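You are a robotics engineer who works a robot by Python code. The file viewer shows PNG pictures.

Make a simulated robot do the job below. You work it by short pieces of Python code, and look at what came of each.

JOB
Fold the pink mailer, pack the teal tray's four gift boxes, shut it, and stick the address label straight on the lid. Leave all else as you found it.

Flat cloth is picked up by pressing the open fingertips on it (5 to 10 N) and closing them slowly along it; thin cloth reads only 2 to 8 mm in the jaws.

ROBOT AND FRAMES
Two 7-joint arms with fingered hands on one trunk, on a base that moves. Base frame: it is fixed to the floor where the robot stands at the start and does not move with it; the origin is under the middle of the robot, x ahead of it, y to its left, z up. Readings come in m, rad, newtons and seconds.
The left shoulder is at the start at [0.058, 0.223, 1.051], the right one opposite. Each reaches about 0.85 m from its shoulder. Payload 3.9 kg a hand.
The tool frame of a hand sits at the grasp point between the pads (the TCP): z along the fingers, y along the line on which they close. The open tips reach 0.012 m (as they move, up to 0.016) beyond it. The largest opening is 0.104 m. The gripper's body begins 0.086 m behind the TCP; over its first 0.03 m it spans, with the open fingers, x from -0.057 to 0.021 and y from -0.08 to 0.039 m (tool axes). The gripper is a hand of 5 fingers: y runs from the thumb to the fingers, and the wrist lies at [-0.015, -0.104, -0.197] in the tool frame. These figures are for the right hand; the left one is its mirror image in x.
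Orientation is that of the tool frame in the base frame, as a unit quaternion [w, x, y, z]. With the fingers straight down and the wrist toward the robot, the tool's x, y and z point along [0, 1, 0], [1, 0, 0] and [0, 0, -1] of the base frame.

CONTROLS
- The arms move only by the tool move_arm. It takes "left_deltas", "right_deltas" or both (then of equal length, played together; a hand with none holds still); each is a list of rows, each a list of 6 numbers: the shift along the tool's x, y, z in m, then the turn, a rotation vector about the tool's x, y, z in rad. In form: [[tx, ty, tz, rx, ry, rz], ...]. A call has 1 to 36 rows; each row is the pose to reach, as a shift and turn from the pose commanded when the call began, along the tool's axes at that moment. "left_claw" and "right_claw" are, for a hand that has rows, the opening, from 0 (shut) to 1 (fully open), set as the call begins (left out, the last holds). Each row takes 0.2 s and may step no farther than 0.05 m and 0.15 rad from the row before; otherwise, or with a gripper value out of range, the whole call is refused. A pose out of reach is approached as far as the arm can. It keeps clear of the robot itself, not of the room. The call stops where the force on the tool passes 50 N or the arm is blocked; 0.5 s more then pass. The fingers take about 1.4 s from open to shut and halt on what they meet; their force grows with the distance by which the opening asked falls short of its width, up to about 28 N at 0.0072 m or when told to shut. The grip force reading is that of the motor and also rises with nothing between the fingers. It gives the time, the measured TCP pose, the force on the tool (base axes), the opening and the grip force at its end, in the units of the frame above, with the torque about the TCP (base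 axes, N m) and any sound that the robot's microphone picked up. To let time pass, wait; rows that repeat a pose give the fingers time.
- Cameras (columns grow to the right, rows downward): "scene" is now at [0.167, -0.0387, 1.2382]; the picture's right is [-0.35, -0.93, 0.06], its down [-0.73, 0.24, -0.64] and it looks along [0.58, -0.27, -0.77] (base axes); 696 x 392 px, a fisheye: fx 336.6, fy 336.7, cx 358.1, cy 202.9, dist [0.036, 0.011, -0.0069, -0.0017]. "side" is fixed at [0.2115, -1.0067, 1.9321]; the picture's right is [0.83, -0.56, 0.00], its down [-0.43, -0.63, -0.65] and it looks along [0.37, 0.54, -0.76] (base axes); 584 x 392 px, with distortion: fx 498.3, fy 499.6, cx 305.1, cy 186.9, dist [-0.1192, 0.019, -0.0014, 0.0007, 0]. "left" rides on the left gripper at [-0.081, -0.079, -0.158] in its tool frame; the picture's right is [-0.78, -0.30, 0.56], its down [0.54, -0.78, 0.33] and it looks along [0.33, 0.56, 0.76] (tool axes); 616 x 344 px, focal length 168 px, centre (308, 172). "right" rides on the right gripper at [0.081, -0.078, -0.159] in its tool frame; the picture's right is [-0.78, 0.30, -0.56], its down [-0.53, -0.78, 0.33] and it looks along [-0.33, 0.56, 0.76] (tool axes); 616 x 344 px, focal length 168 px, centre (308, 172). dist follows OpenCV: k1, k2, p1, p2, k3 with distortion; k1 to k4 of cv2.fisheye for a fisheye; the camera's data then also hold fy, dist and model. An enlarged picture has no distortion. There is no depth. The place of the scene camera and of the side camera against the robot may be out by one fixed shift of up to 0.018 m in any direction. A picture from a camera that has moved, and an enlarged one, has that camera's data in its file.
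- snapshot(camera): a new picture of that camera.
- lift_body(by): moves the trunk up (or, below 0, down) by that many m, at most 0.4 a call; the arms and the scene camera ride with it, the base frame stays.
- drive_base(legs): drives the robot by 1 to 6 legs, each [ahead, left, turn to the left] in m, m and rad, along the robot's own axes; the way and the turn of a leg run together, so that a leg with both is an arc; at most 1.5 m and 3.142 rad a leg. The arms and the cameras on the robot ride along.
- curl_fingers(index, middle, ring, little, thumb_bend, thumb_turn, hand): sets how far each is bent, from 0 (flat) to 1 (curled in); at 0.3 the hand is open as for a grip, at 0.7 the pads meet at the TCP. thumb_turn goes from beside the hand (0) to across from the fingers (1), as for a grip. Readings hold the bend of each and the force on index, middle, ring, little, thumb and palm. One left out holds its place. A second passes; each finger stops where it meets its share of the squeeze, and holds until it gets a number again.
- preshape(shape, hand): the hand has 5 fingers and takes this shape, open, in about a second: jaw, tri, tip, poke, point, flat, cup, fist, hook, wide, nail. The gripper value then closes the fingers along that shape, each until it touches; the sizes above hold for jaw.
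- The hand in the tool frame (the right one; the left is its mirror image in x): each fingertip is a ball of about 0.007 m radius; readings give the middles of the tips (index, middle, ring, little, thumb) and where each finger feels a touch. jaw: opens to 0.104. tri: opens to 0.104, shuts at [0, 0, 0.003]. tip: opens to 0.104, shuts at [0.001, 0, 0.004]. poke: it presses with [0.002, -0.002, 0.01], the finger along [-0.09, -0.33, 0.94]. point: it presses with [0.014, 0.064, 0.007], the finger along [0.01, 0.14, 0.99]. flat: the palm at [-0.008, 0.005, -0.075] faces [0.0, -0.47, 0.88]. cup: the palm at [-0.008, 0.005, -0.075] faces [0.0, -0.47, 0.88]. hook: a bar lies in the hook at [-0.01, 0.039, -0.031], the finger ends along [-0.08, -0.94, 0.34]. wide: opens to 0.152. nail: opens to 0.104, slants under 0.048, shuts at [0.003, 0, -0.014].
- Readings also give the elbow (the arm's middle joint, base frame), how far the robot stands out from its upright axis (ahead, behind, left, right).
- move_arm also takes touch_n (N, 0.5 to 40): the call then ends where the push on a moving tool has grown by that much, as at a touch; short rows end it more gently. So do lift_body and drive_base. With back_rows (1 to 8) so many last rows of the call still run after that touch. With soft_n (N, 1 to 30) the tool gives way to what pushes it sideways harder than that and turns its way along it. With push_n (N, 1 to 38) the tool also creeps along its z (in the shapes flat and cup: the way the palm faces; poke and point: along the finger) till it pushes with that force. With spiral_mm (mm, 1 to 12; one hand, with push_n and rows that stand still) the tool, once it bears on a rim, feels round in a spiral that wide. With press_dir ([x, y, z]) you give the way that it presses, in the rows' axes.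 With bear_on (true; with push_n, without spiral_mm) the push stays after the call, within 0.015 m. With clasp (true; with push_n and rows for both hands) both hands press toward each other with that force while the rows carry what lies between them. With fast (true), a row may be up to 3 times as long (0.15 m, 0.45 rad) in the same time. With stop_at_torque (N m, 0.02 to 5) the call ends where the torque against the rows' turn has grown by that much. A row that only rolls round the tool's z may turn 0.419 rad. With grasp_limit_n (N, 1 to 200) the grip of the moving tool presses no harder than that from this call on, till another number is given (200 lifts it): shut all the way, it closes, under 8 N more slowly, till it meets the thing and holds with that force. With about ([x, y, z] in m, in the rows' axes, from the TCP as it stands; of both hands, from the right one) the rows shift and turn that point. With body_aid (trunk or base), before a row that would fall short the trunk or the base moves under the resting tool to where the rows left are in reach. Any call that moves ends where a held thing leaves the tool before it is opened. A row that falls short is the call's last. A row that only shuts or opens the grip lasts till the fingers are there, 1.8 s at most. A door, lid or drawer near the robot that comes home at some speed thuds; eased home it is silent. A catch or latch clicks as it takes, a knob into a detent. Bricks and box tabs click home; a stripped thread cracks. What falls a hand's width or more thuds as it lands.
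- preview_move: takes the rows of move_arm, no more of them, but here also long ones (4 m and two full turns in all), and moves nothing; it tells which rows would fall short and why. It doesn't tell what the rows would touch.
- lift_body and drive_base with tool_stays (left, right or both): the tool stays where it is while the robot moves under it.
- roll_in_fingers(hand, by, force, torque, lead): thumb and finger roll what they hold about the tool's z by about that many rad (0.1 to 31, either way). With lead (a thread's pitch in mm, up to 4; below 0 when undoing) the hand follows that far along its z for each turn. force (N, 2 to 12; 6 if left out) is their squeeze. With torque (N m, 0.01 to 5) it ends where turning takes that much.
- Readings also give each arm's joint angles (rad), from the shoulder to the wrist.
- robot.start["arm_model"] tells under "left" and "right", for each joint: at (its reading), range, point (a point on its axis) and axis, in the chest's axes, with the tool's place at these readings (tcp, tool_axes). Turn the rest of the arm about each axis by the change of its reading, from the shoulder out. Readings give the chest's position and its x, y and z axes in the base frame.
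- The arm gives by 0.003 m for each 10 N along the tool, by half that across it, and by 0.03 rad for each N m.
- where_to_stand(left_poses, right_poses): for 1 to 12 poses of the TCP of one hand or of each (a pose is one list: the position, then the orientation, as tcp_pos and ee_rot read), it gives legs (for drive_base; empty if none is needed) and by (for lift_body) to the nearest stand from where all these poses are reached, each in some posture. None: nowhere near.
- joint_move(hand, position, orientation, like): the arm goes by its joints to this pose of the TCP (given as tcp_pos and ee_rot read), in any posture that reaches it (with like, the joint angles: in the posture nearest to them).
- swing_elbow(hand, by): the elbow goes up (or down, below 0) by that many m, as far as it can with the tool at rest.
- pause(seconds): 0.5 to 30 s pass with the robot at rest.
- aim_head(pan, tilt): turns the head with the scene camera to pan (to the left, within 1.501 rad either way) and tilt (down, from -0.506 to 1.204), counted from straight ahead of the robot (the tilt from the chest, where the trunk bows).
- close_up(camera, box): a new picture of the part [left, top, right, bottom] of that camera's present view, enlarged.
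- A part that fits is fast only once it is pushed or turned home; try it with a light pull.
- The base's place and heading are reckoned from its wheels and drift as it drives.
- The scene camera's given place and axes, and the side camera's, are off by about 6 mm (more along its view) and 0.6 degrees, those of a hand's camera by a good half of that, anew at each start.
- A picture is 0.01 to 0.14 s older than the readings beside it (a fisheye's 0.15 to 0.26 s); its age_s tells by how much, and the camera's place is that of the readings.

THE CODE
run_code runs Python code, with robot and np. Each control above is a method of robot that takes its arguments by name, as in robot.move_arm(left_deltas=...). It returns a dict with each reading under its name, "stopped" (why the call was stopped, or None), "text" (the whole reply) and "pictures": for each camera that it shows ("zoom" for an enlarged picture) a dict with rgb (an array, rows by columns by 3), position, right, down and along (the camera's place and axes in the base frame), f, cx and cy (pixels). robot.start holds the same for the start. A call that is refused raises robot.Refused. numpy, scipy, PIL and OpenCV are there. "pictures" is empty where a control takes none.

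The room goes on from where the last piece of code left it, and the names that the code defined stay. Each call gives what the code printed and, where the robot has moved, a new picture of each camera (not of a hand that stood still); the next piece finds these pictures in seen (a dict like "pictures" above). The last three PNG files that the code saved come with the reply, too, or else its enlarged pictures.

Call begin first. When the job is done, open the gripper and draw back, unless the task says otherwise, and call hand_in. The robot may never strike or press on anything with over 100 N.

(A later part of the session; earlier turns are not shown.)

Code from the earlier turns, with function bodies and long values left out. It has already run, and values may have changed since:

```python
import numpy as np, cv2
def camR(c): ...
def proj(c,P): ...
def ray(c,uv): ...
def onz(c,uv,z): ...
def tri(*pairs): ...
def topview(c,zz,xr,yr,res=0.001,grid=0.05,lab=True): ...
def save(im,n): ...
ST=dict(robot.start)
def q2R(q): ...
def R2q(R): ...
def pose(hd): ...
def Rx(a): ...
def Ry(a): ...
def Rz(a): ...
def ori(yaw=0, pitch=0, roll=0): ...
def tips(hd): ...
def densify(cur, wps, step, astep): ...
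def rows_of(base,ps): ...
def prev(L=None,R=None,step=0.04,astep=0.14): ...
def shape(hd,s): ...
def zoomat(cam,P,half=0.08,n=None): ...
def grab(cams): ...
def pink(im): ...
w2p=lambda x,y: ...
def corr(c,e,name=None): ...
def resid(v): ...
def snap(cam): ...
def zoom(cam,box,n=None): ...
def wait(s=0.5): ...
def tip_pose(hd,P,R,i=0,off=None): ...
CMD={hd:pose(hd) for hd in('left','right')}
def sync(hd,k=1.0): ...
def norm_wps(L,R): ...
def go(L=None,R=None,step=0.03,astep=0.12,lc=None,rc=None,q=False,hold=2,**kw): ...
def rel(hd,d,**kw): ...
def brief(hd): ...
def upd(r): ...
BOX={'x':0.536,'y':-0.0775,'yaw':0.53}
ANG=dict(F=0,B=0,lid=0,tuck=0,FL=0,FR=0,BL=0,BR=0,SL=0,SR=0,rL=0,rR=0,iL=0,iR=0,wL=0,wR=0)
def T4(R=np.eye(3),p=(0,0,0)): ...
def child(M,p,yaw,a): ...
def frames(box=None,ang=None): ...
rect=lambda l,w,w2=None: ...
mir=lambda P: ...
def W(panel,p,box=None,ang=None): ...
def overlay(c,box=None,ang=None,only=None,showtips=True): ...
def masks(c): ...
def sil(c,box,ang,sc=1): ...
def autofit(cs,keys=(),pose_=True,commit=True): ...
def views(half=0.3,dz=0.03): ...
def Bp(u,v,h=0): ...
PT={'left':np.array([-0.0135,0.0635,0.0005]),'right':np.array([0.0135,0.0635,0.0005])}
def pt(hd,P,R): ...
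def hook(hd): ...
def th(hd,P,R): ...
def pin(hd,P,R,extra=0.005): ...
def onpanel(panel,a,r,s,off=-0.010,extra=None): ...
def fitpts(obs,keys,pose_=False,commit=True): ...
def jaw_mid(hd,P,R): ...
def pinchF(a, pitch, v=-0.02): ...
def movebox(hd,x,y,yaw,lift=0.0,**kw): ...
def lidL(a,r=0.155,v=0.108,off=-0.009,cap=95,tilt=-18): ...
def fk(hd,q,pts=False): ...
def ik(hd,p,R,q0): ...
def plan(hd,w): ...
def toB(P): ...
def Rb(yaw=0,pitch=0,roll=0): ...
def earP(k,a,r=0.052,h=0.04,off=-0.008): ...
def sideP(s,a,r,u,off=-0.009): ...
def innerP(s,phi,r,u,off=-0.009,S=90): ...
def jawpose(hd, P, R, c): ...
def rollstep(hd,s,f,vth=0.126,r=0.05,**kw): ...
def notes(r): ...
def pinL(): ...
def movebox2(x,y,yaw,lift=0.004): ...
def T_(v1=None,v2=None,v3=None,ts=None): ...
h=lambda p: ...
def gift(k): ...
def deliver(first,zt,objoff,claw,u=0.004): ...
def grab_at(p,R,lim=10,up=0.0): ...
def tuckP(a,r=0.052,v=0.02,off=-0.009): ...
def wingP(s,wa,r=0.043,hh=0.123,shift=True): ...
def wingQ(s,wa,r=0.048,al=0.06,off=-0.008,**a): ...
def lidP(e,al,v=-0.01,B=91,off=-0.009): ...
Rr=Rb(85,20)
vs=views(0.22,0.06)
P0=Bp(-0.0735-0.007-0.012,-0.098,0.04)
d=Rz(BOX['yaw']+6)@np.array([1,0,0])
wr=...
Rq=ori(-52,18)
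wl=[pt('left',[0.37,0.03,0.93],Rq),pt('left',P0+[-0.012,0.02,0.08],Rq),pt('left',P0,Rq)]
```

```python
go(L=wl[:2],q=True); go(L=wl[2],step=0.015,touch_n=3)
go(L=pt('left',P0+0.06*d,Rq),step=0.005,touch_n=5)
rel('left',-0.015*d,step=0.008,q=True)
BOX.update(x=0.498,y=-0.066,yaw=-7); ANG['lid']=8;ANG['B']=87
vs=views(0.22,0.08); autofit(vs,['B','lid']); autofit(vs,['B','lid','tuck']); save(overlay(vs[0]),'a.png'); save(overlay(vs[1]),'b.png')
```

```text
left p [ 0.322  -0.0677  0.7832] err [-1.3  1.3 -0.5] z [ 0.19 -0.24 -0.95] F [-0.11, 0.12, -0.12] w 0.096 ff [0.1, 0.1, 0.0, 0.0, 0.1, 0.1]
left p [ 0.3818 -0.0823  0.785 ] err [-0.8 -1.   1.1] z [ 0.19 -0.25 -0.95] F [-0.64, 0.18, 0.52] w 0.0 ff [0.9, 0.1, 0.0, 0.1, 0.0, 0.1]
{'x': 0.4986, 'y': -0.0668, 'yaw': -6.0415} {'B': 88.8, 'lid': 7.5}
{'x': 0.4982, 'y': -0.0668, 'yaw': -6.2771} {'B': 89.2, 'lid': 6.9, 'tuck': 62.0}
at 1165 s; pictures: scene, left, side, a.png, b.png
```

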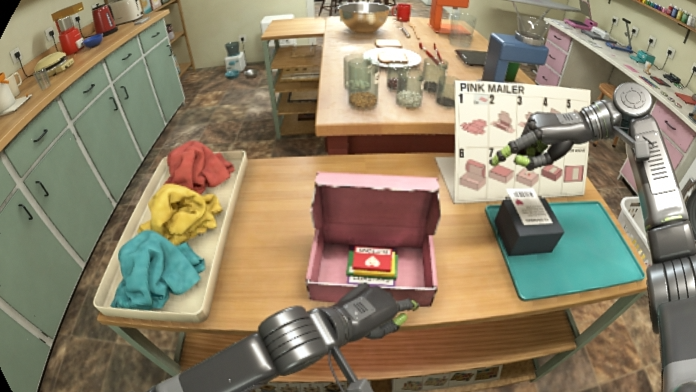

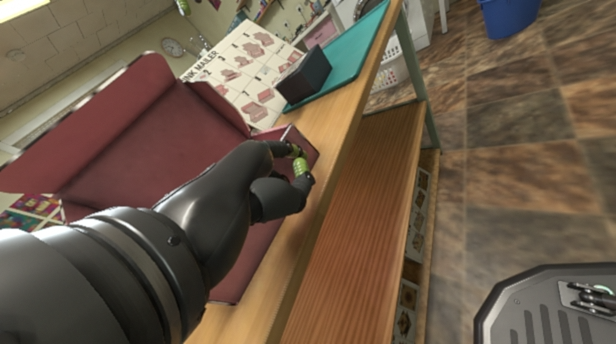

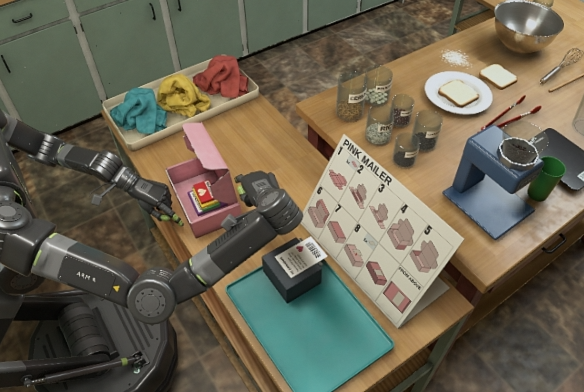

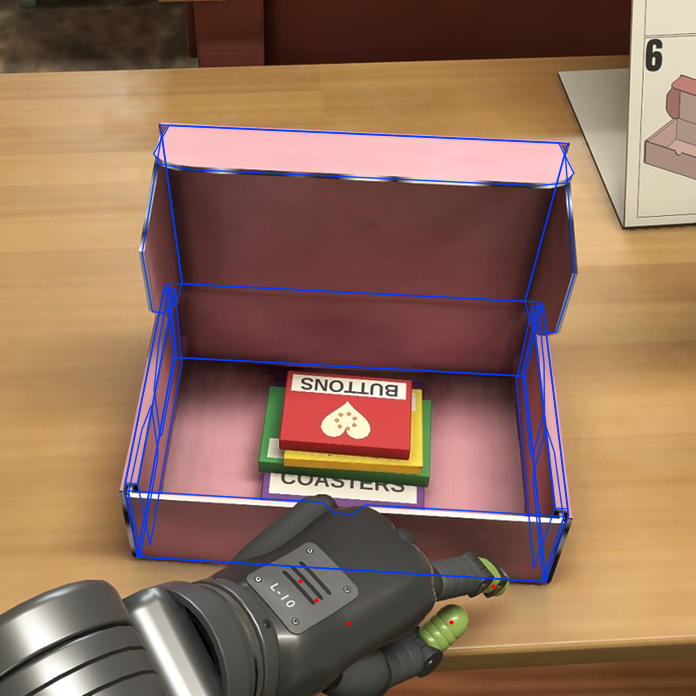

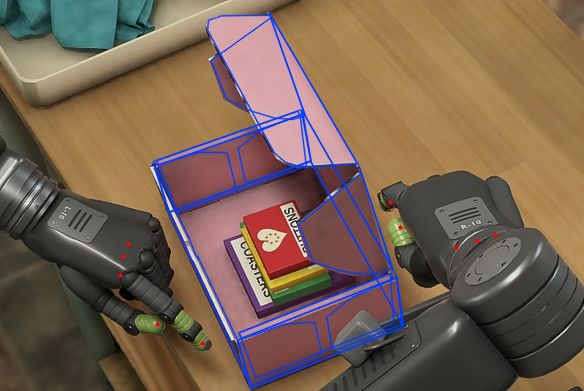

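```python
def tkP(e,t,r,v=0.0,B=91,off=-0.0085): return W('tuck',(r,v,off),ang={'B':B,'lid':180-e-B,'tuck':t})
Rl=Rb(-30,3)
P1=tkP(83.9,62,0.016,B=89.2)
wl=[(CMD['left'][0]+[-0.01,0.03,0.1],Rq),pt('left',[0.39,0.0,1.02],ori(-45,10)),pt('left',P1+[-0.03,0,0.05],Rl),pt('left',P1+[0,0,0.012],Rl)]
prev(L=wl+[pt('left',tkP(60,66,0.016),Rl),pt('left',tkP(36,66,0.016),Rb(-32,30)),pt('left',tkP(27,106,0.047),Rb(-32,38))])
go(L=wl,q=True)
for e,t,B in ((83.9,62,89.2),(80,64,91),(76,66,91),(72,66,91),(66,66,91)):
    go(L=pt('left',tkP(e,t,0.016,B=B),Rl),step=0.005,q=True,touch_n=6)
    f=np.array(ST['left_mean force']); print(e,f,ST['left_finger forces'])
    if e<80 and np.linalg.norm(f)<0.6: break
ANG.update(B=91,lid=89-e,tuck=66)
vs=views(0.22,0.08); save(overlay(vs[0]),'a.png'); save(overlay(vs[1]),'b.png')
```

```text
every row is in reach
left fingertips at the last pose, as now bent (base frame): [[0.427, -0.058, 0.853], [0.371, 0.016, 0.856], [0.377, 0.032, 0.858], [0.383, 0.042, 0.862], [0.393, -0.036, 0.855]]
83.9 [ 0.21  0.11 -0.14] [0.1, 0.0, 0.0, 0.0, 0.1, 0.0]
80 [0.09 0.2  0.62] [0.7, 0.0, 0.0, 0.0, 0.0, 0.0]
76 [0.4  0.85 1.48] [1.9, 0.0, 0.0, 0.1, 0.0, 0.0]
72 [0.52 0.02 1.5 ] [1.8, 0.1, 0.1, 0.1, 0.0, 0.0]
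66 [ 0.71 -0.59  1.93] [2.0, 0.1, 0.1, 0.0, 0.0, 0.0]
at 1177 s; pictures: scene, left, side, a.png, b.png
```

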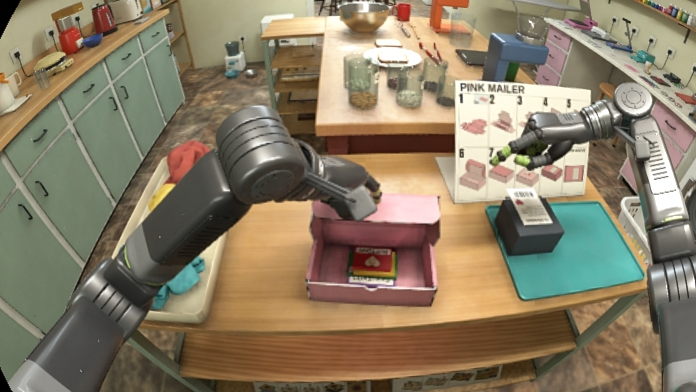

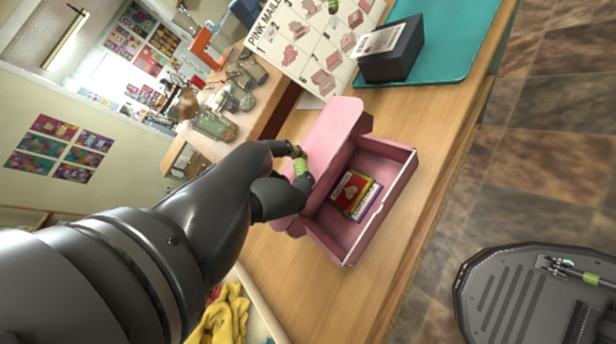

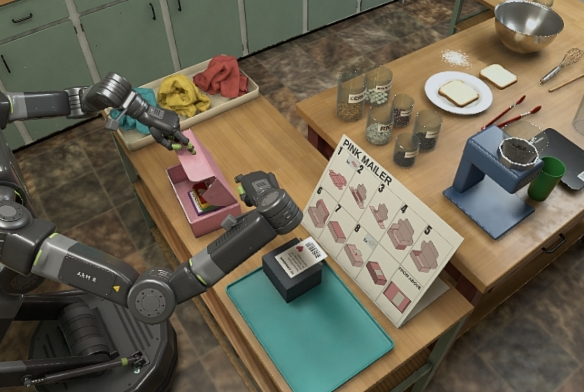

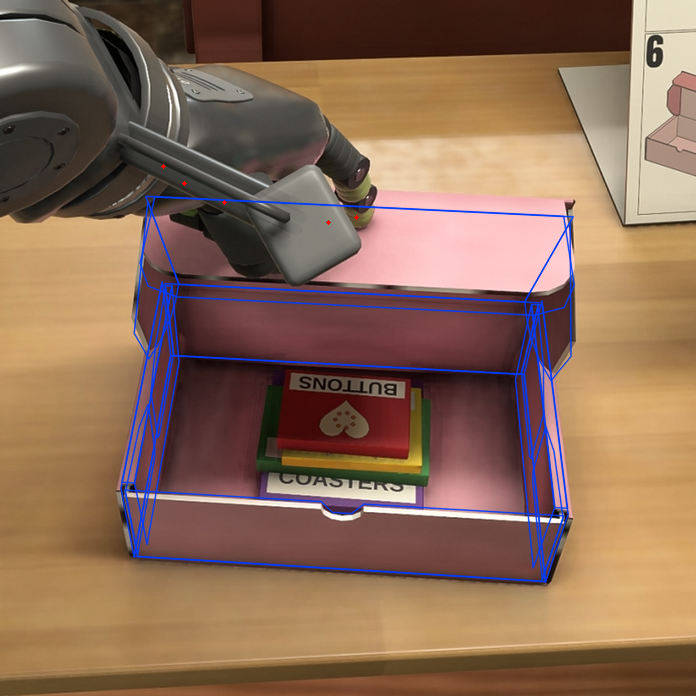

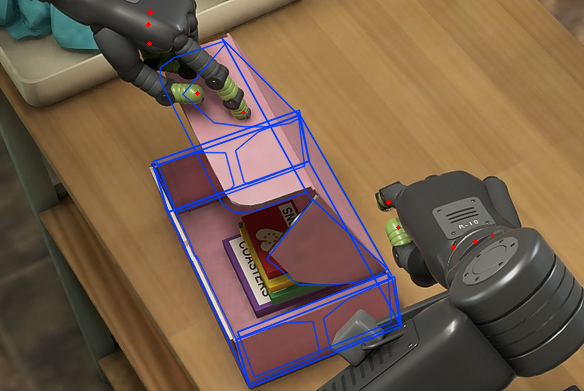

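```python
for e,p_ in ((60,6),(54,10),(49,14),(44,18)):
    Rl=Rb(-30,p_)
    go(L=pt('left',tkP(e,66,0.015),Rl),step=0.005,q=True,touch_n=5)
    f=np.array(ST['left_mean force']); print(e,f,ST['left_finger forces'])
    if np.linalg.norm(f)>5.5: break
ANG.update(B=91,lid=89-e-2,tuck=67)
vs=views(0.2,0.08); autofit(vs,['lid','tuck']); save(overlay(vs[0]),'a.png'); save(overlay(vs[1]),'b.png')
print((np.linalg.inv(frames()['tuck'])@np.r_[tips('left')[0],1]).round(4))
```

```text
60 [0.35 0.49 1.92] [1.3, 0.0, 0.0, 0.0, 0.0, 0.0]
54 [ 0.05 -0.36  1.92] [1.6, 0.0, 0.0, 0.0, 0.0, 0.0]
49 [-0.43  0.51  2.87] [2.2, 0.0, 0.0, 0.0, 0.0, 0.0]
44 [-0.88  1.54  3.21] [3.7, 0.1, 0.0, 0.0, 0.0, 0.1]
{'x': 0.4978, 'y': -0.0673, 'yaw': -5.701} {'lid': 39.7, 'tuck': 75.2}
[ 0.0264  0.0002 -0.0073  1.    ]
at 1183 s; pictures: scene, left, side, a.png, b.png
```

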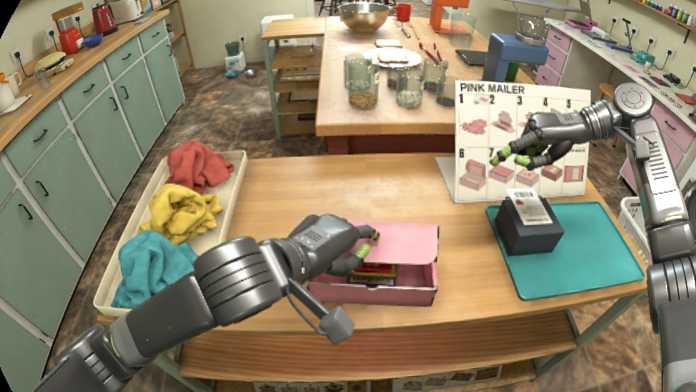

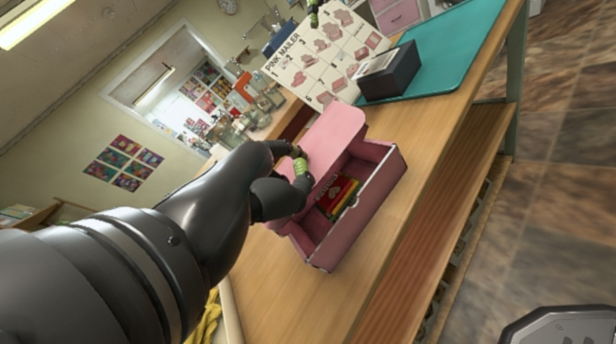

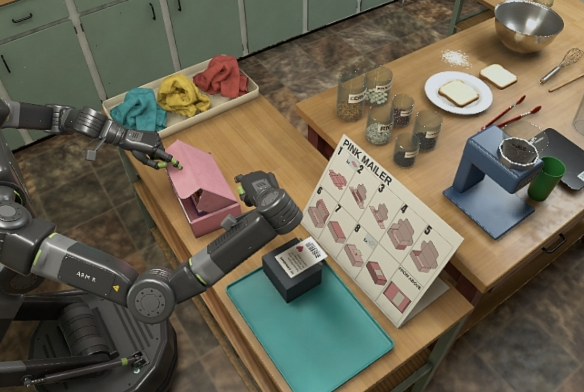

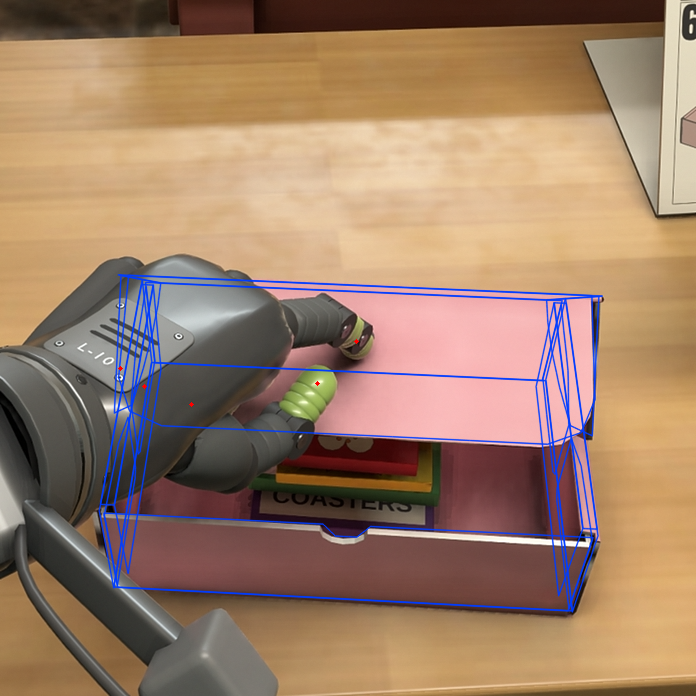

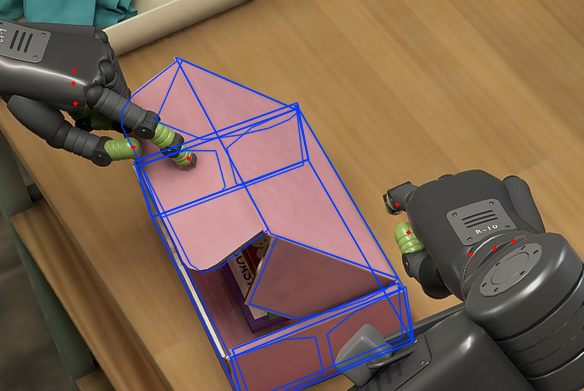

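```python
za=zoomat('side',Bp(0.0,-0.11,0.085),0.09); save(za['rgb'],'a.png')
zb=zoomat('right',Bp(0.0,-0.11,0.085),0.11); save(zb['rgb'],'b.png')
zc=zoomat('left',Bp(-0.02,0.11,0.085),0.06); save(zc['rgb'],'c.png')
```

```text
at 1183 s; pictures: a.png, b.png, c.png
```

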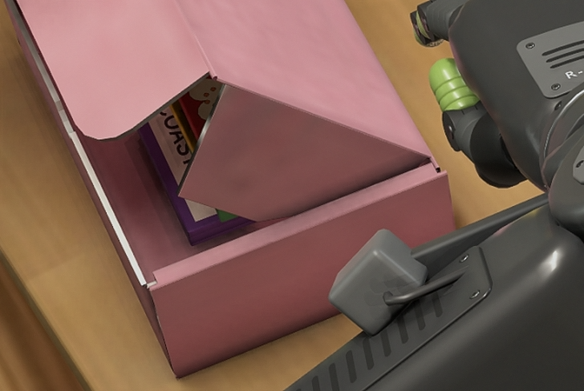

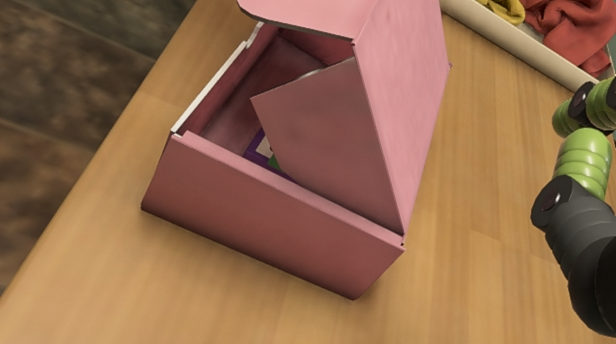

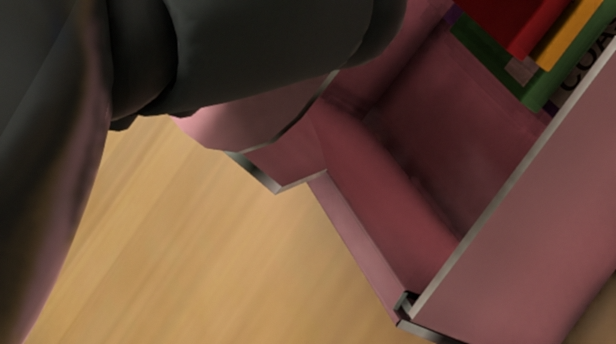

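```python
Rr=Rb(90,20)
P=lidP(49.3,0.06)
n=-frames()['lid'][:3,2]
wr=[pt('right',P+0.05*n+[0,-0.06,0.04],Rr),pt('right',P+0.015*n,Rr)]
prev(R=wr+[pt('right',lidP(36,0.05),Rr),pt('right',lidP(0,0.1),Rr)])
go(R=wr,q=True)
go(R=pt('right',P,Rr),step=0.004,q=True); print(ST['left_mean force'],ST['right_mean force'])
for e,t,r_ in ((46,75,0.026),(43,75,0.028),(40,76,0.031)):
    Rl=Rb(-30,22)
    go(L=pt('left',tkP(e,t,r_,off=-0.0075),Rl),R=pt('right',lidP(e,0.06),Rr),step=0.004,q=True,touch_n=6)
    print(e,ST['left_mean force'],ST['right_mean force'])
    if ST['stopped']: break
ANG.update(B=91,lid=89-e,tuck=t)
vs=views(0.2,0.08); autofit(vs,['lid','tuck']); save(overlay(vs[0]),'a.png'); save(overlay(vs[1]),'b.png')
zc=zoomat('left',Bp(-0.02,0.11,0.085),0.06); save(zc['rgb'],'c.png')
print((np.linalg.inv(frames()['tuck'])@np.r_[tips('left')[0],1]).round(4),(np.linalg.inv(frames()['lid'])@np.r_[tips('right')[0],1]).round(4))
```

```text
every row is in reach
right fingertips at the last pose, as now bent (base frame): [[0.467, -0.073, 0.842], [0.483, -0.161, 0.873], [0.497, -0.166, 0.877], [0.509, -0.169, 0.88], [0.459, -0.112, 0.857]]
[-1.31, -0.45, 2.33] [-0.15, -0.21, 0.28]
46 [0.12, 0.83, 1.58] [0.04, 0.06, -0.23]
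43 [-1.05, 0.87, 2.38] [0.09, 0.3, 0.38]
40 [-0.59, 0.35, 1.91] [0.03, -0.08, 0.13]
{'x': 0.4974, 'y': -0.0672, 'yaw': -5.3389} {'lid': 48.8, 'tuck': 72.3}
[ 0.0334  0.0012 -0.0065  1.    ] [ 0.0607 -0.011  -0.0076  1.    ]
at 1192 s; pictures: scene, right, left, side, a.png, b.png, c.png
```

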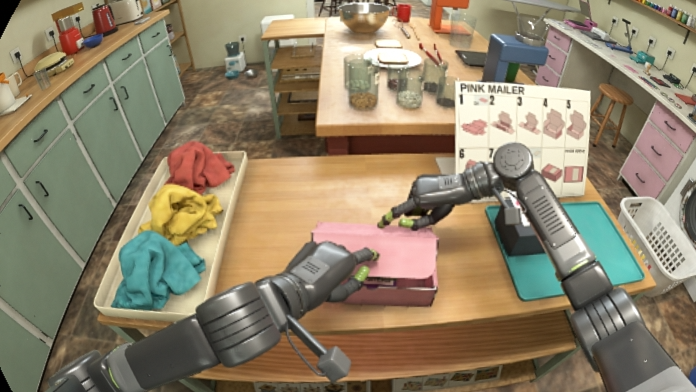

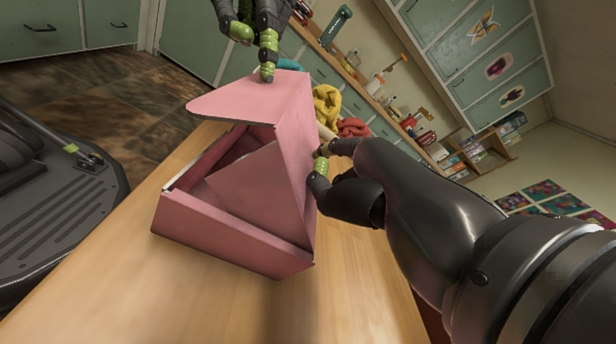

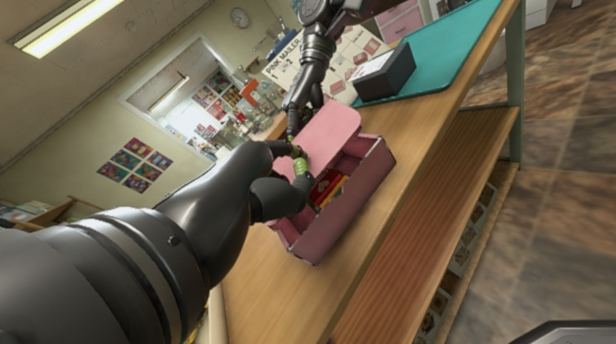

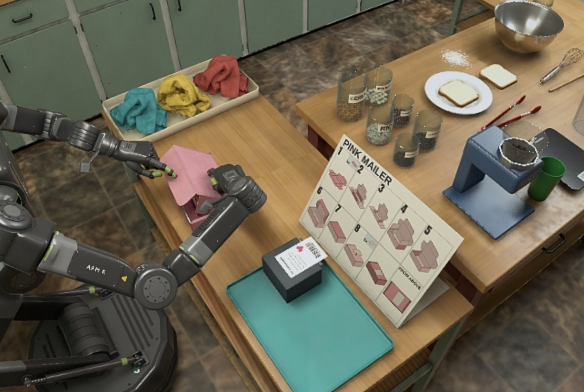

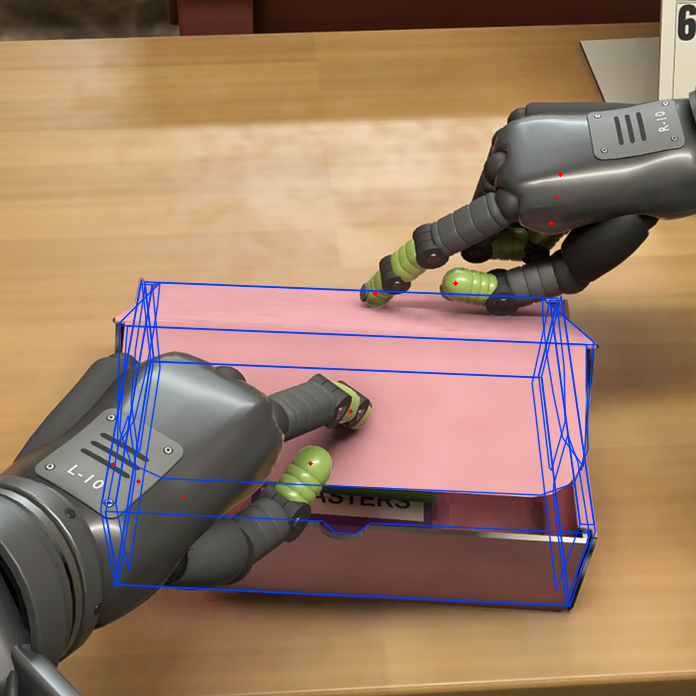

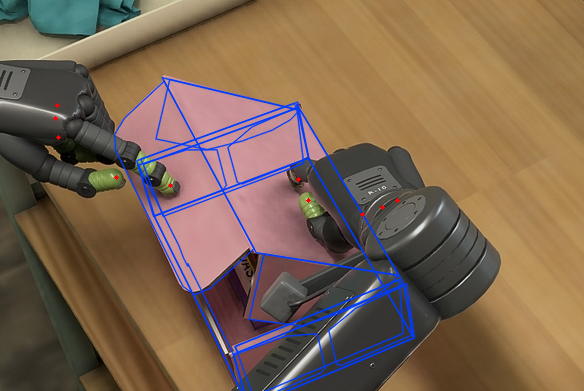

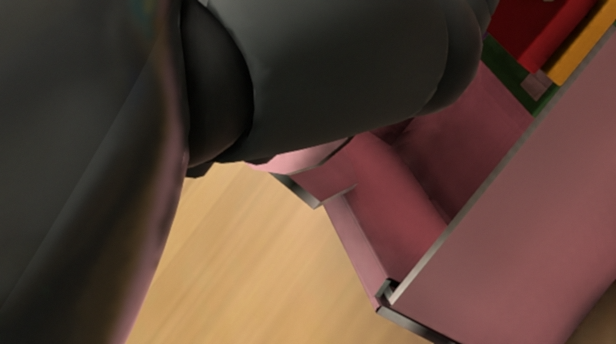

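```python
go(R=pt('right',lidP(39,0.045,off=-0.006),Rr),step=0.004,q=True); print(ST['left_mean force'],ST['right_mean force'])
for e,t,r_,p_ in ((36,72,0.043,28),(35,72,0.054,34),(34,84,0.052,36),(33,95,0.05,38)):
    Rl=Rb(-32,p_)
    go(L=pt('left',tkP(e,t,r_,off=-0.0068),Rl),R=pt('right',lidP(e,0.045,off=-0.0055),Rr),step=0.004,q=True,touch_n=8)
    print(e,t,ST['left_mean force'],ST['right_mean force'])
    if ST['stopped']: break
ANG.update(B=91,lid=89-e,tuck=t)
vs=views(0.2,0.08); autofit(vs,['lid','tuck']); save(overlay(vs[0]),'a.png'); save(overlay(vs[1]),'b.png')
zc=zoomat('right',Bp(-0.03,-0.08,0.09),0.1); save(overlay(zc),'c.png')
print((np.linalg.inv(frames()['tuck'])@np.r_[tips('left')[0],1]).round(4),(np.linalg.inv(frames()['lid'])@np.r_[tips('right')[0],1]).round(4))
```

```text
[-2.01, -0.33, 1.43] [0.47, -0.1, 2.42]
36 72 [-0.59, -0.02, 0.75] [1.22, -0.14, 1.54]
35 72 [-0.12, -0.53, 0.79] [0.23, -0.53, 0.75]
34 84 [-1.55, 0.74, 1.43] [0.15, 0.17, 0.37]
33 95 [-2.2, -0.24, 1.12] [1.04, -0.49, 0.77]
{'x': 0.5004, 'y': -0.0672, 'yaw': -5.042} {'lid': 57.6, 'tuck': 90.9}
[ 0.0496 -0.0004 -0.01    1.    ] [ 0.0469 -0.0123 -0.0053  1.    ]
at 1202 s; pictures: scene, right, left, side, a.png, b.png, c.png
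```

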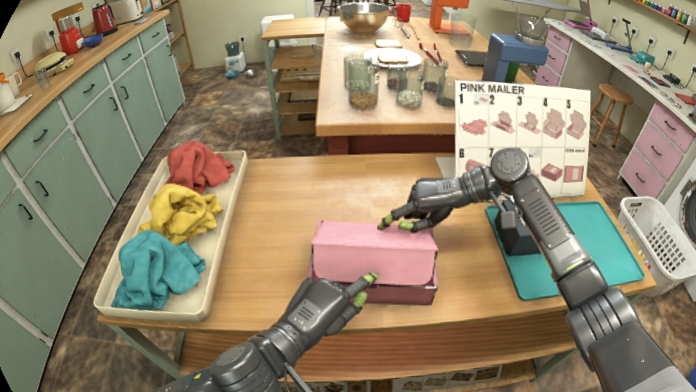

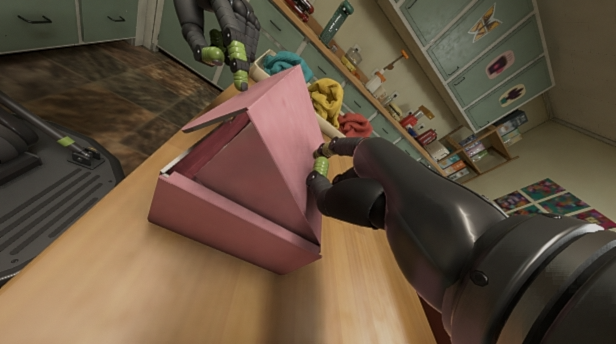

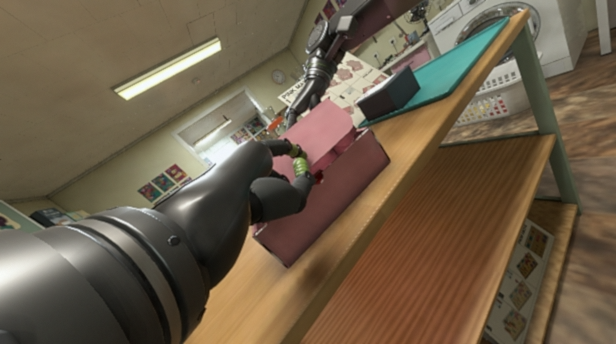

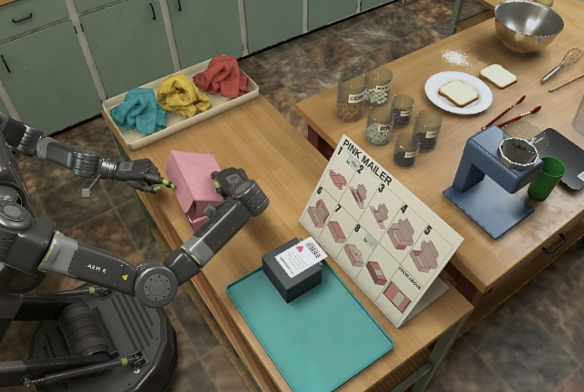

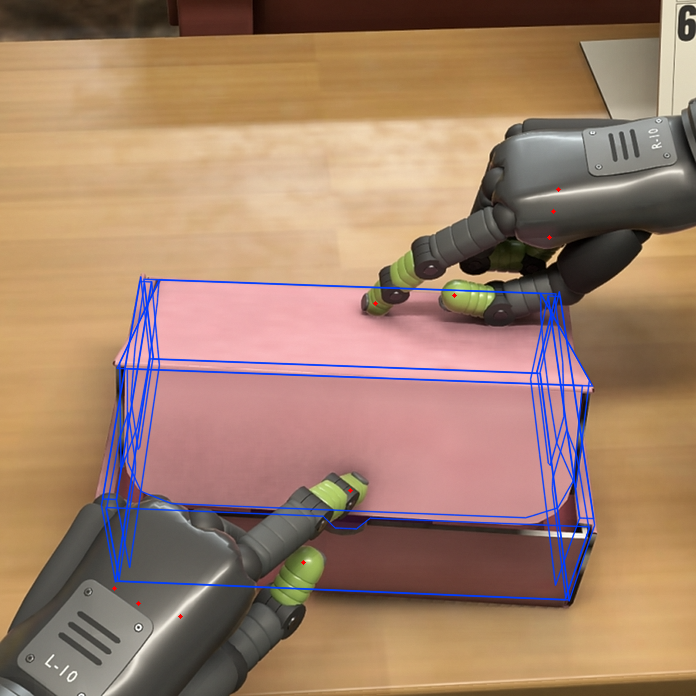

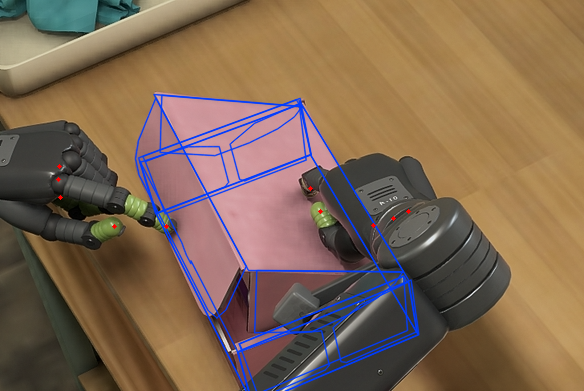

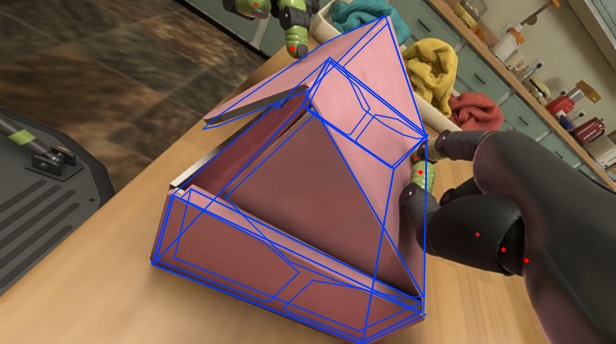

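```python
BOX['x']=0.4995
for e,t,r_ in ((32.5,100,0.049),(32,107,0.047)):
    go(L=pt('left',tkP(e,t,r_,off=-0.0072),Rl),R=pt('right',lidP(e-0.5,0.044,off=-0.005),Rr),step=0.003,q=True,touch_n=8)
    print(e,t,ST['left_mean force'],ST['right_mean force'])
    if ST['stopped']: break
ANG.update(B=91,lid=89-e+1,tuck=t-3)
vs=views(0.2,0.08); autofit(vs,['lid','tuck']); save(overlay(vs[0]),'a.png')
zs=zoomat('side',Bp(-0.06,-0.07,0.08),0.08); save(zs['rgb'],'b.png')
zc=zoomat('right',Bp(-0.055,-0.09,0.085),0.06); save(zc['rgb'],'c.png')
print((np.linalg.inv(frames()['tuck'])@np.r_[tips('left')[0],1]).round(4),(np.linalg.inv(frames()['lid'])@np.r_[tips('right')[0],1]).round(4))
print(toB(W('tuck',(0.0645,0,0))))
```

```text
32.5 100 [-2.98, 0.78, 0.76] [1.4, -0.18, 1.71]
32 107 [-3.85, 1.88, 0.41] [2.16, -0.75, 2.62]
{'x': 0.5065, 'y': -0.0669, 'yaw': -5.5953} {'lid': 59.5, 'tuck': 100.3}
[ 0.0441 -0.0013 -0.0118  1.    ] [ 0.0517 -0.0097 -0.0062  1.    ]
[[-0.0715 -0.      0.079 ]]
at 1205 s; pictures: scene, left, side, a.png, b.png, c.png
```

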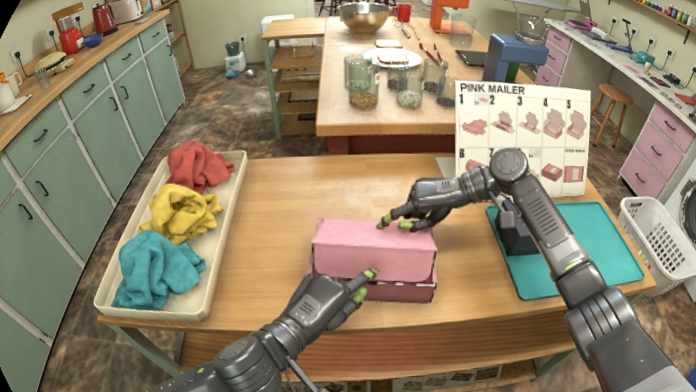

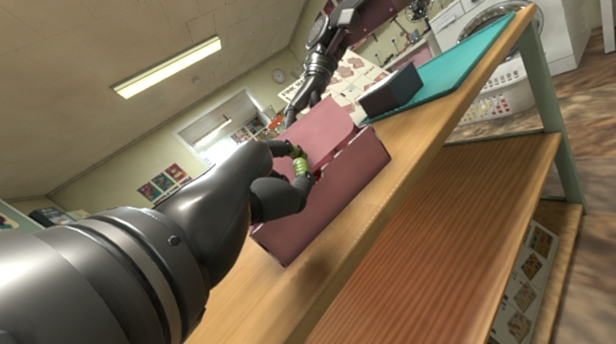

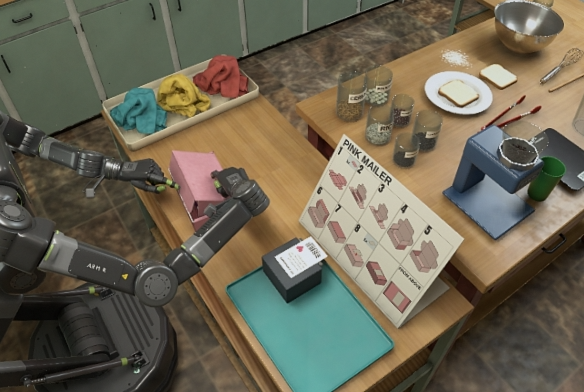

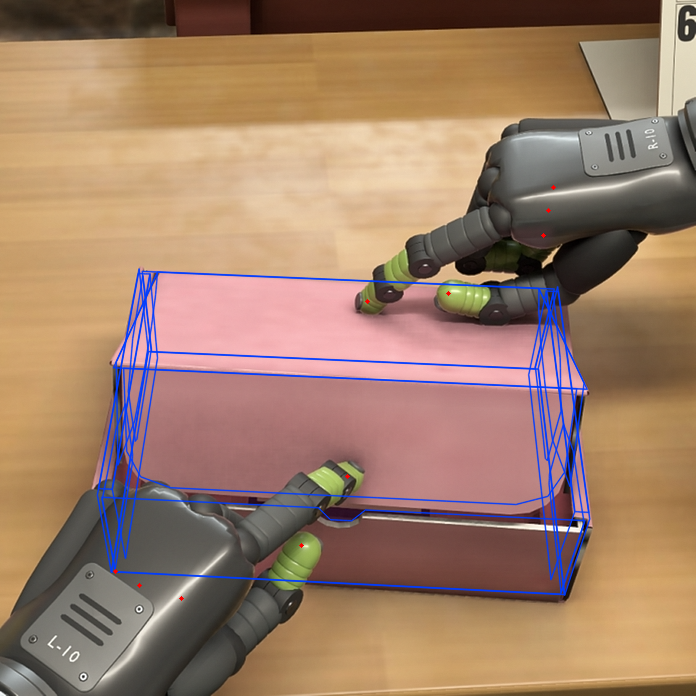

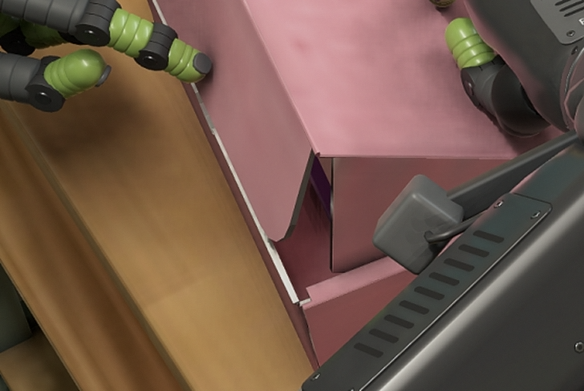

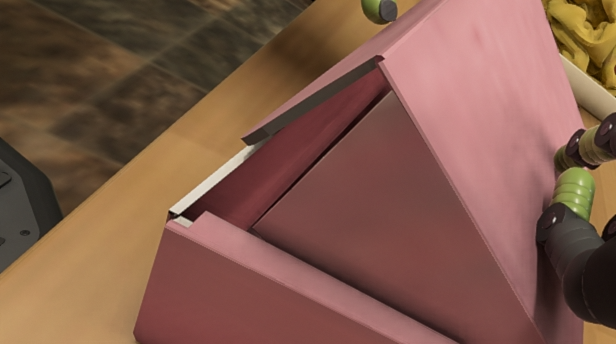

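```python
for al,off in ((0.035,-0.0058),(0.022,-0.0055),(0.02,-0.004),(0.02,-0.003)):
    go(R=pt('right',lidP(29.5,al,off=off),Rr),step=0.003,q=True,touch_n=8)
    print(al,off,ST['left_mean force'],ST['right_mean force'],ST['right_finger forces'])
    if ST['stopped'] or ST['right_mean force'][2]>7: break
vs=views(0.2,0.08); autofit(vs,['lid','tuck']); save(overlay(vs[0]),'a.png')
zs=zoomat('side',Bp(-0.06,-0.07,0.08),0.08); save(zs['rgb'],'b.png')
zc=zoomat('right',Bp(-0.055,-0.09,0.085),0.06); save(zc['rgb'],'c.png')
print((np.linalg.inv(frames()['tuck'])@np.r_[tips('left')[0],1]).round(4),(np.linalg.inv(frames()['lid'])@np.r_[tips('right')[0],1]).round(4))
print(toB(W('tuck',(0.0645,0,0))),toB(tips('left')[0]))
```

```text
0.035 -0.0058 [-2.45, 0.15, 1.15] [0.04, 0.15, 2.47] [2.4, 0.0, 0.0, 0.0, 0.0, 0.0]
0.022 -0.0055 [-2.45, 0.3, 1.06] [0.28, -0.13, 3.11] [3.0, 0.0, 0.0, 0.0, 0.0, 0.1]
0.02 -0.004 [-2.14, 0.02, 0.43] [-0.12, -0.43, 4.86] [4.7, 0.1, 0.0, 0.1, 0.0, 0.1]
0.02 -0.003 [-2.79, 1.03, 0.29] [0.83, 0.05, 5.52] [5.6, 0.0, 0.0, 0.0, 0.0, 0.0]
{'x': 0.5114, 'y': -0.068, 'yaw': -4.8737} {'lid': 61.3, 'tuck': 91.7}
[ 0.0425  0.0007 -0.0089  1.    ] [ 0.026  -0.0113 -0.0047  1.    ]
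[[-0.0806  0.      0.0782]] [[-0.0789  0.0007  0.1019]]
at 1211 s; pictures: scene, right, side, a.png, b.png, c.png
```

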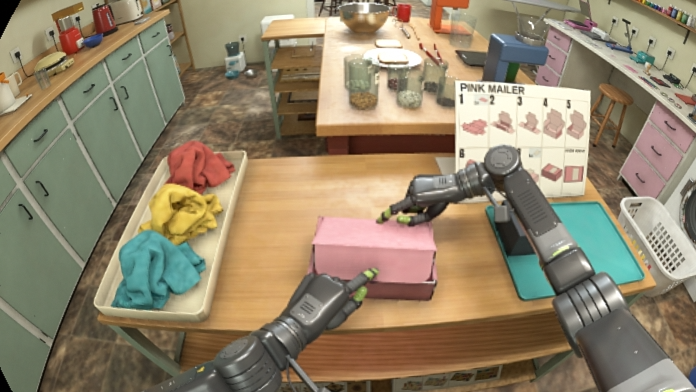

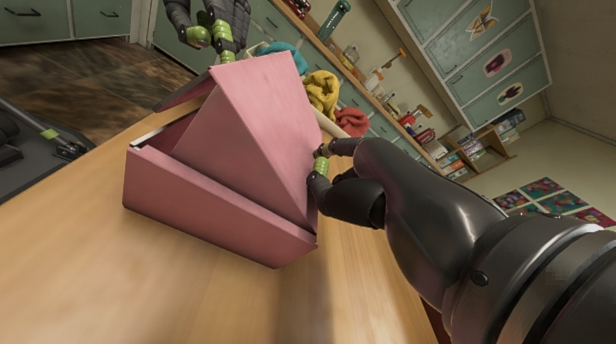

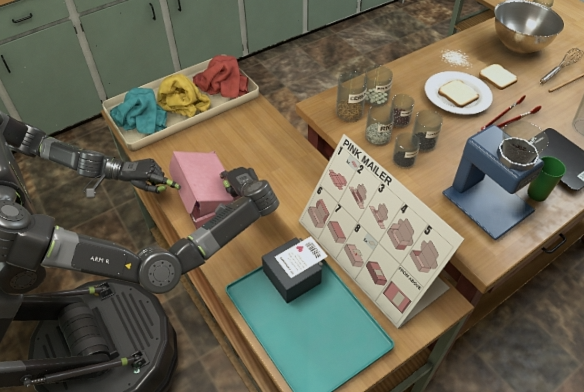

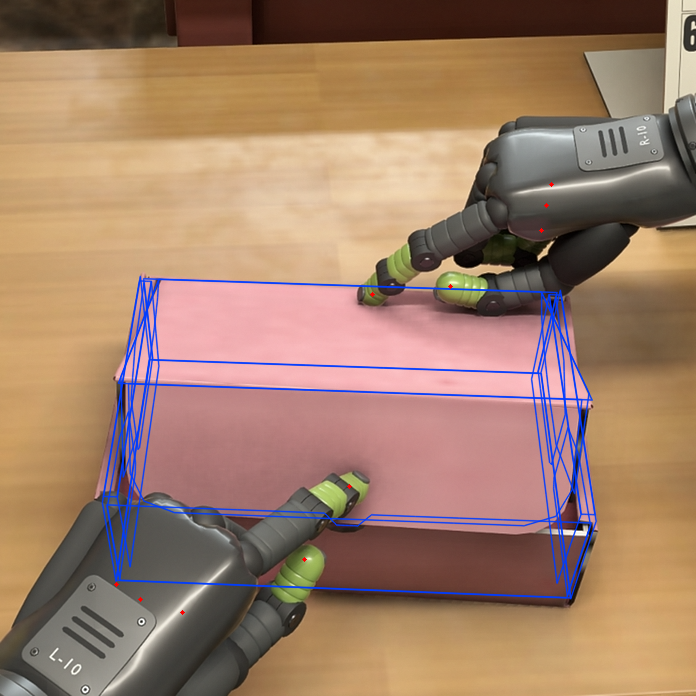

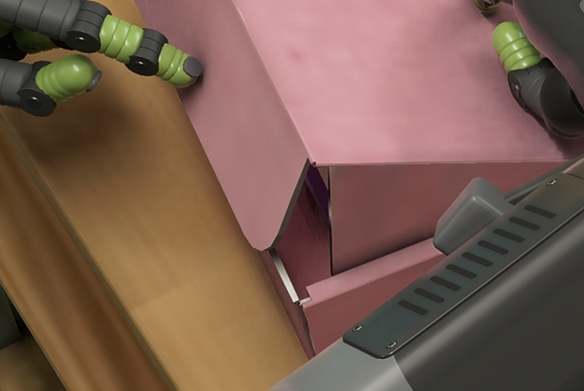

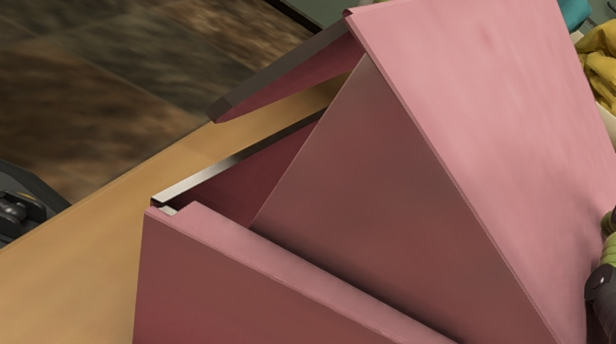

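```python
U=Rz(BOX['yaw'])@np.array([1.,0,0])
for i in range(3):
    go(L=(CMD['left'][0]+0.0042*U+[0,0,0.0004],Rl),R=(CMD['right'][0]-0.0005*U,Rr),step=0.0025,q=True)
    print(i,ST['left_mean force'],ST['right_mean force'],toB(tips('left')[0]))
ANG['tuck']=104; ANG['lid']=60
vs=views(0.2,0.08); autofit(vs,['lid','tuck']); save(overlay(vs[0]),'a.png')
zs=zoomat('side',Bp(-0.06,-0.07,0.08),0.08); save(zs['rgb'],'b.png')
zc=zoomat('right',Bp(-0.055,-0.09,0.085),0.06); save(zc['rgb'],'c.png')
print((np.linalg.inv(frames()['tuck'])@np.r_[tips('left')[0],1]).round(4),(np.linalg.inv(frames()['lid'])@np.r_[tips('right')[0],1]).round(4))
print(toB(W('tuck',(0.0645,0,0))),toB(tips('left')[0]))
```

```text
0 [-3.3, -0.33, 1.22] [1.22, 0.56, 5.29] [[-0.0778  0.0004  0.1021]]
1 [-3.87, -0.13, 0.38] [3.14, 0.75, 5.88] [[-0.0736  0.0001  0.1024]]
2 [-4.41, -0.59, 0.03] [4.2, -1.3, 5.8] [[-0.0675 -0.0003  0.1015]]
{'x': 0.5117, 'y': -0.0681, 'yaw': -5.2282} {'lid': 60.2, 'tuck': 108.4}
[ 0.0393 -0.0007 -0.0098  1.    ] [ 0.0259 -0.0115 -0.0044  1.    ]
[[-0.0627 -0.      0.075 ]] [[-0.0677 -0.0007  0.1015]]
at 1215 s; pictures: scene, left, side, a.png, b.png, c.png
```

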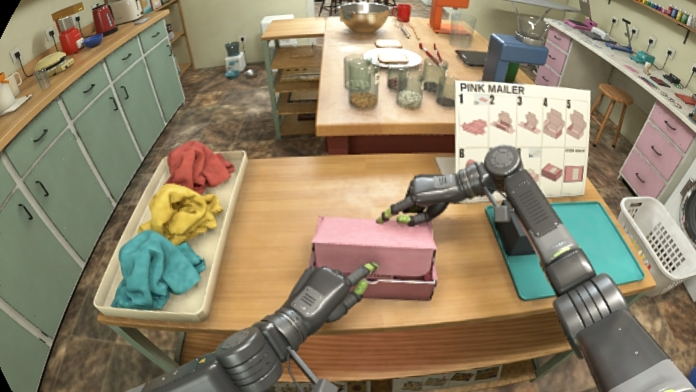

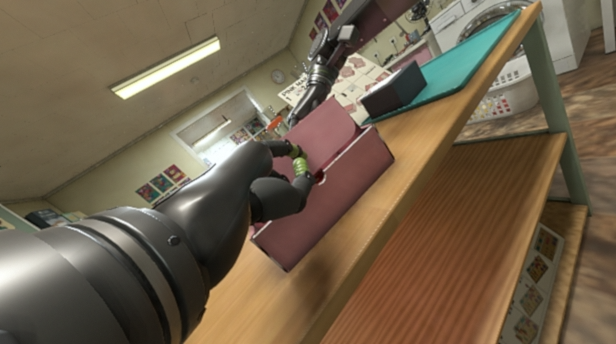

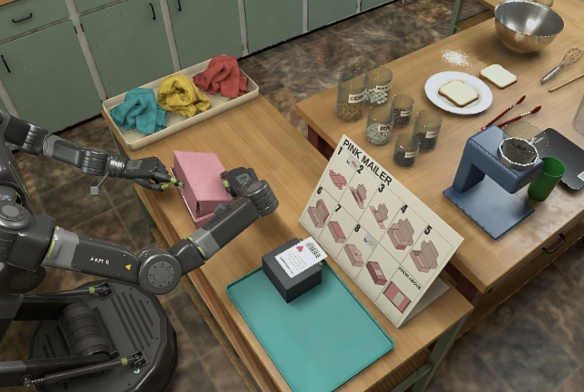

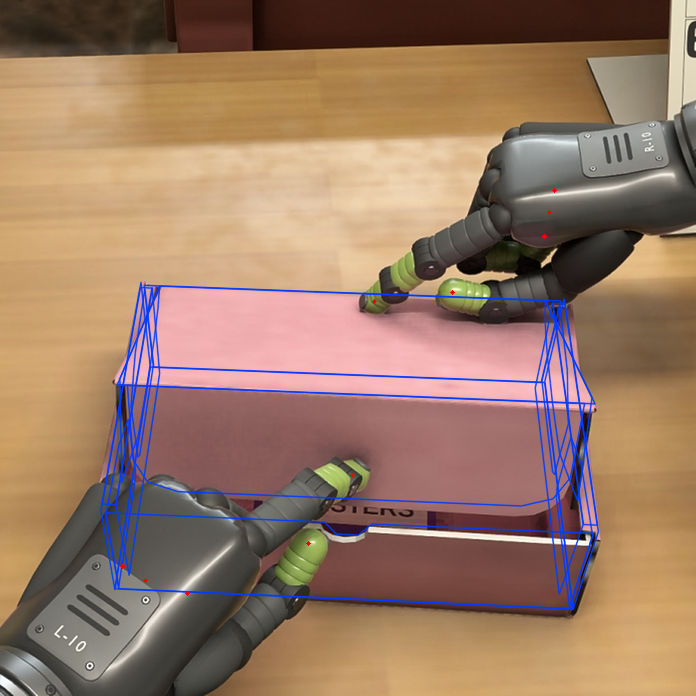

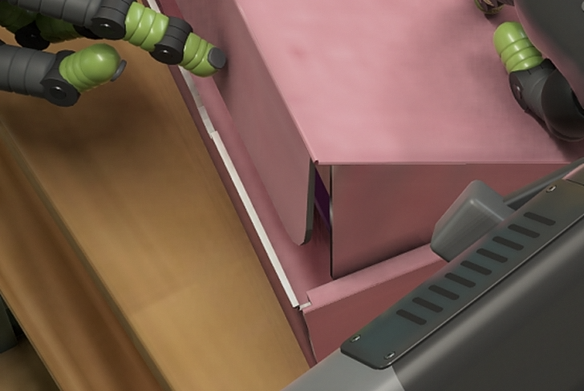

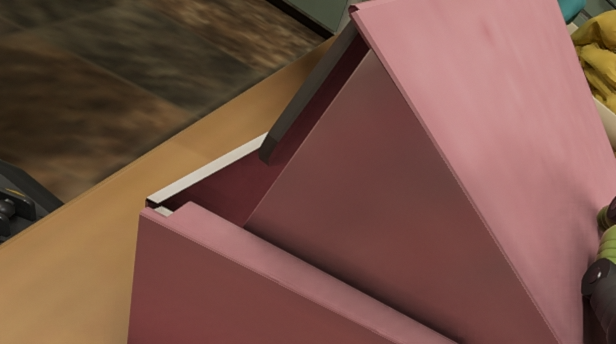

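```python
def cmdtip(hd): return CMD[hd][0]+CMD[hd][1]@PT[hd]
F=frames()
cl_=(np.linalg.inv(F['tuck'])@np.r_[cmdtip('left'),1])[:3]; cr_=(np.linalg.inv(F['lid'])@np.r_[cmdtip('right'),1])[:3]
print(cl_,cr_)
for e,t,al in ((26,107,cr_[0]+0.002),(23,105,cr_[0]+0.006),(20,102,cr_[0]+0.012)):
    go(L=pt('left',tkP(e,t,cl_[0],v=cl_[1],off=cl_[2]),Rl),R=pt('right',lidP(e,al,v=cr_[1],off=cr_[2]-0.0004*(26-e)/3),Rr),step=0.003,q=True)
    print(e,t,ST['left_mean force'],ST['right_mean force'])
    if np.linalg.norm(ST['left_mean force'])>9: break
ANG['tuck']=t; ANG['lid']=89-e
vs=views(0.2,0.08); save(overlay(vs[0]),'a.png')
zs=zoomat('side',Bp(-0.06,-0.07,0.08),0.08); save(zs['rgb'],'b.png')
zc=zoomat('right',Bp(-0.055,-0.09,0.085),0.06); save(zc['rgb'],'c.png')
```

```text
[ 0.0377 -0.0004 -0.0081] [ 0.026  -0.0096  0.0001]
26 107 [-3.81, 0.01, 0.5] [4.26, 0.14, 5.83]
23 105 [-3.5, 0.16, 0.85] [6.04, -1.29, 5.2]
20 102 [-3.53, 0.54, 0.0] [5.1, -0.53, 4.85]
at 1219 s; pictures: scene, right, left, side, a.png, b.png, c.png
```

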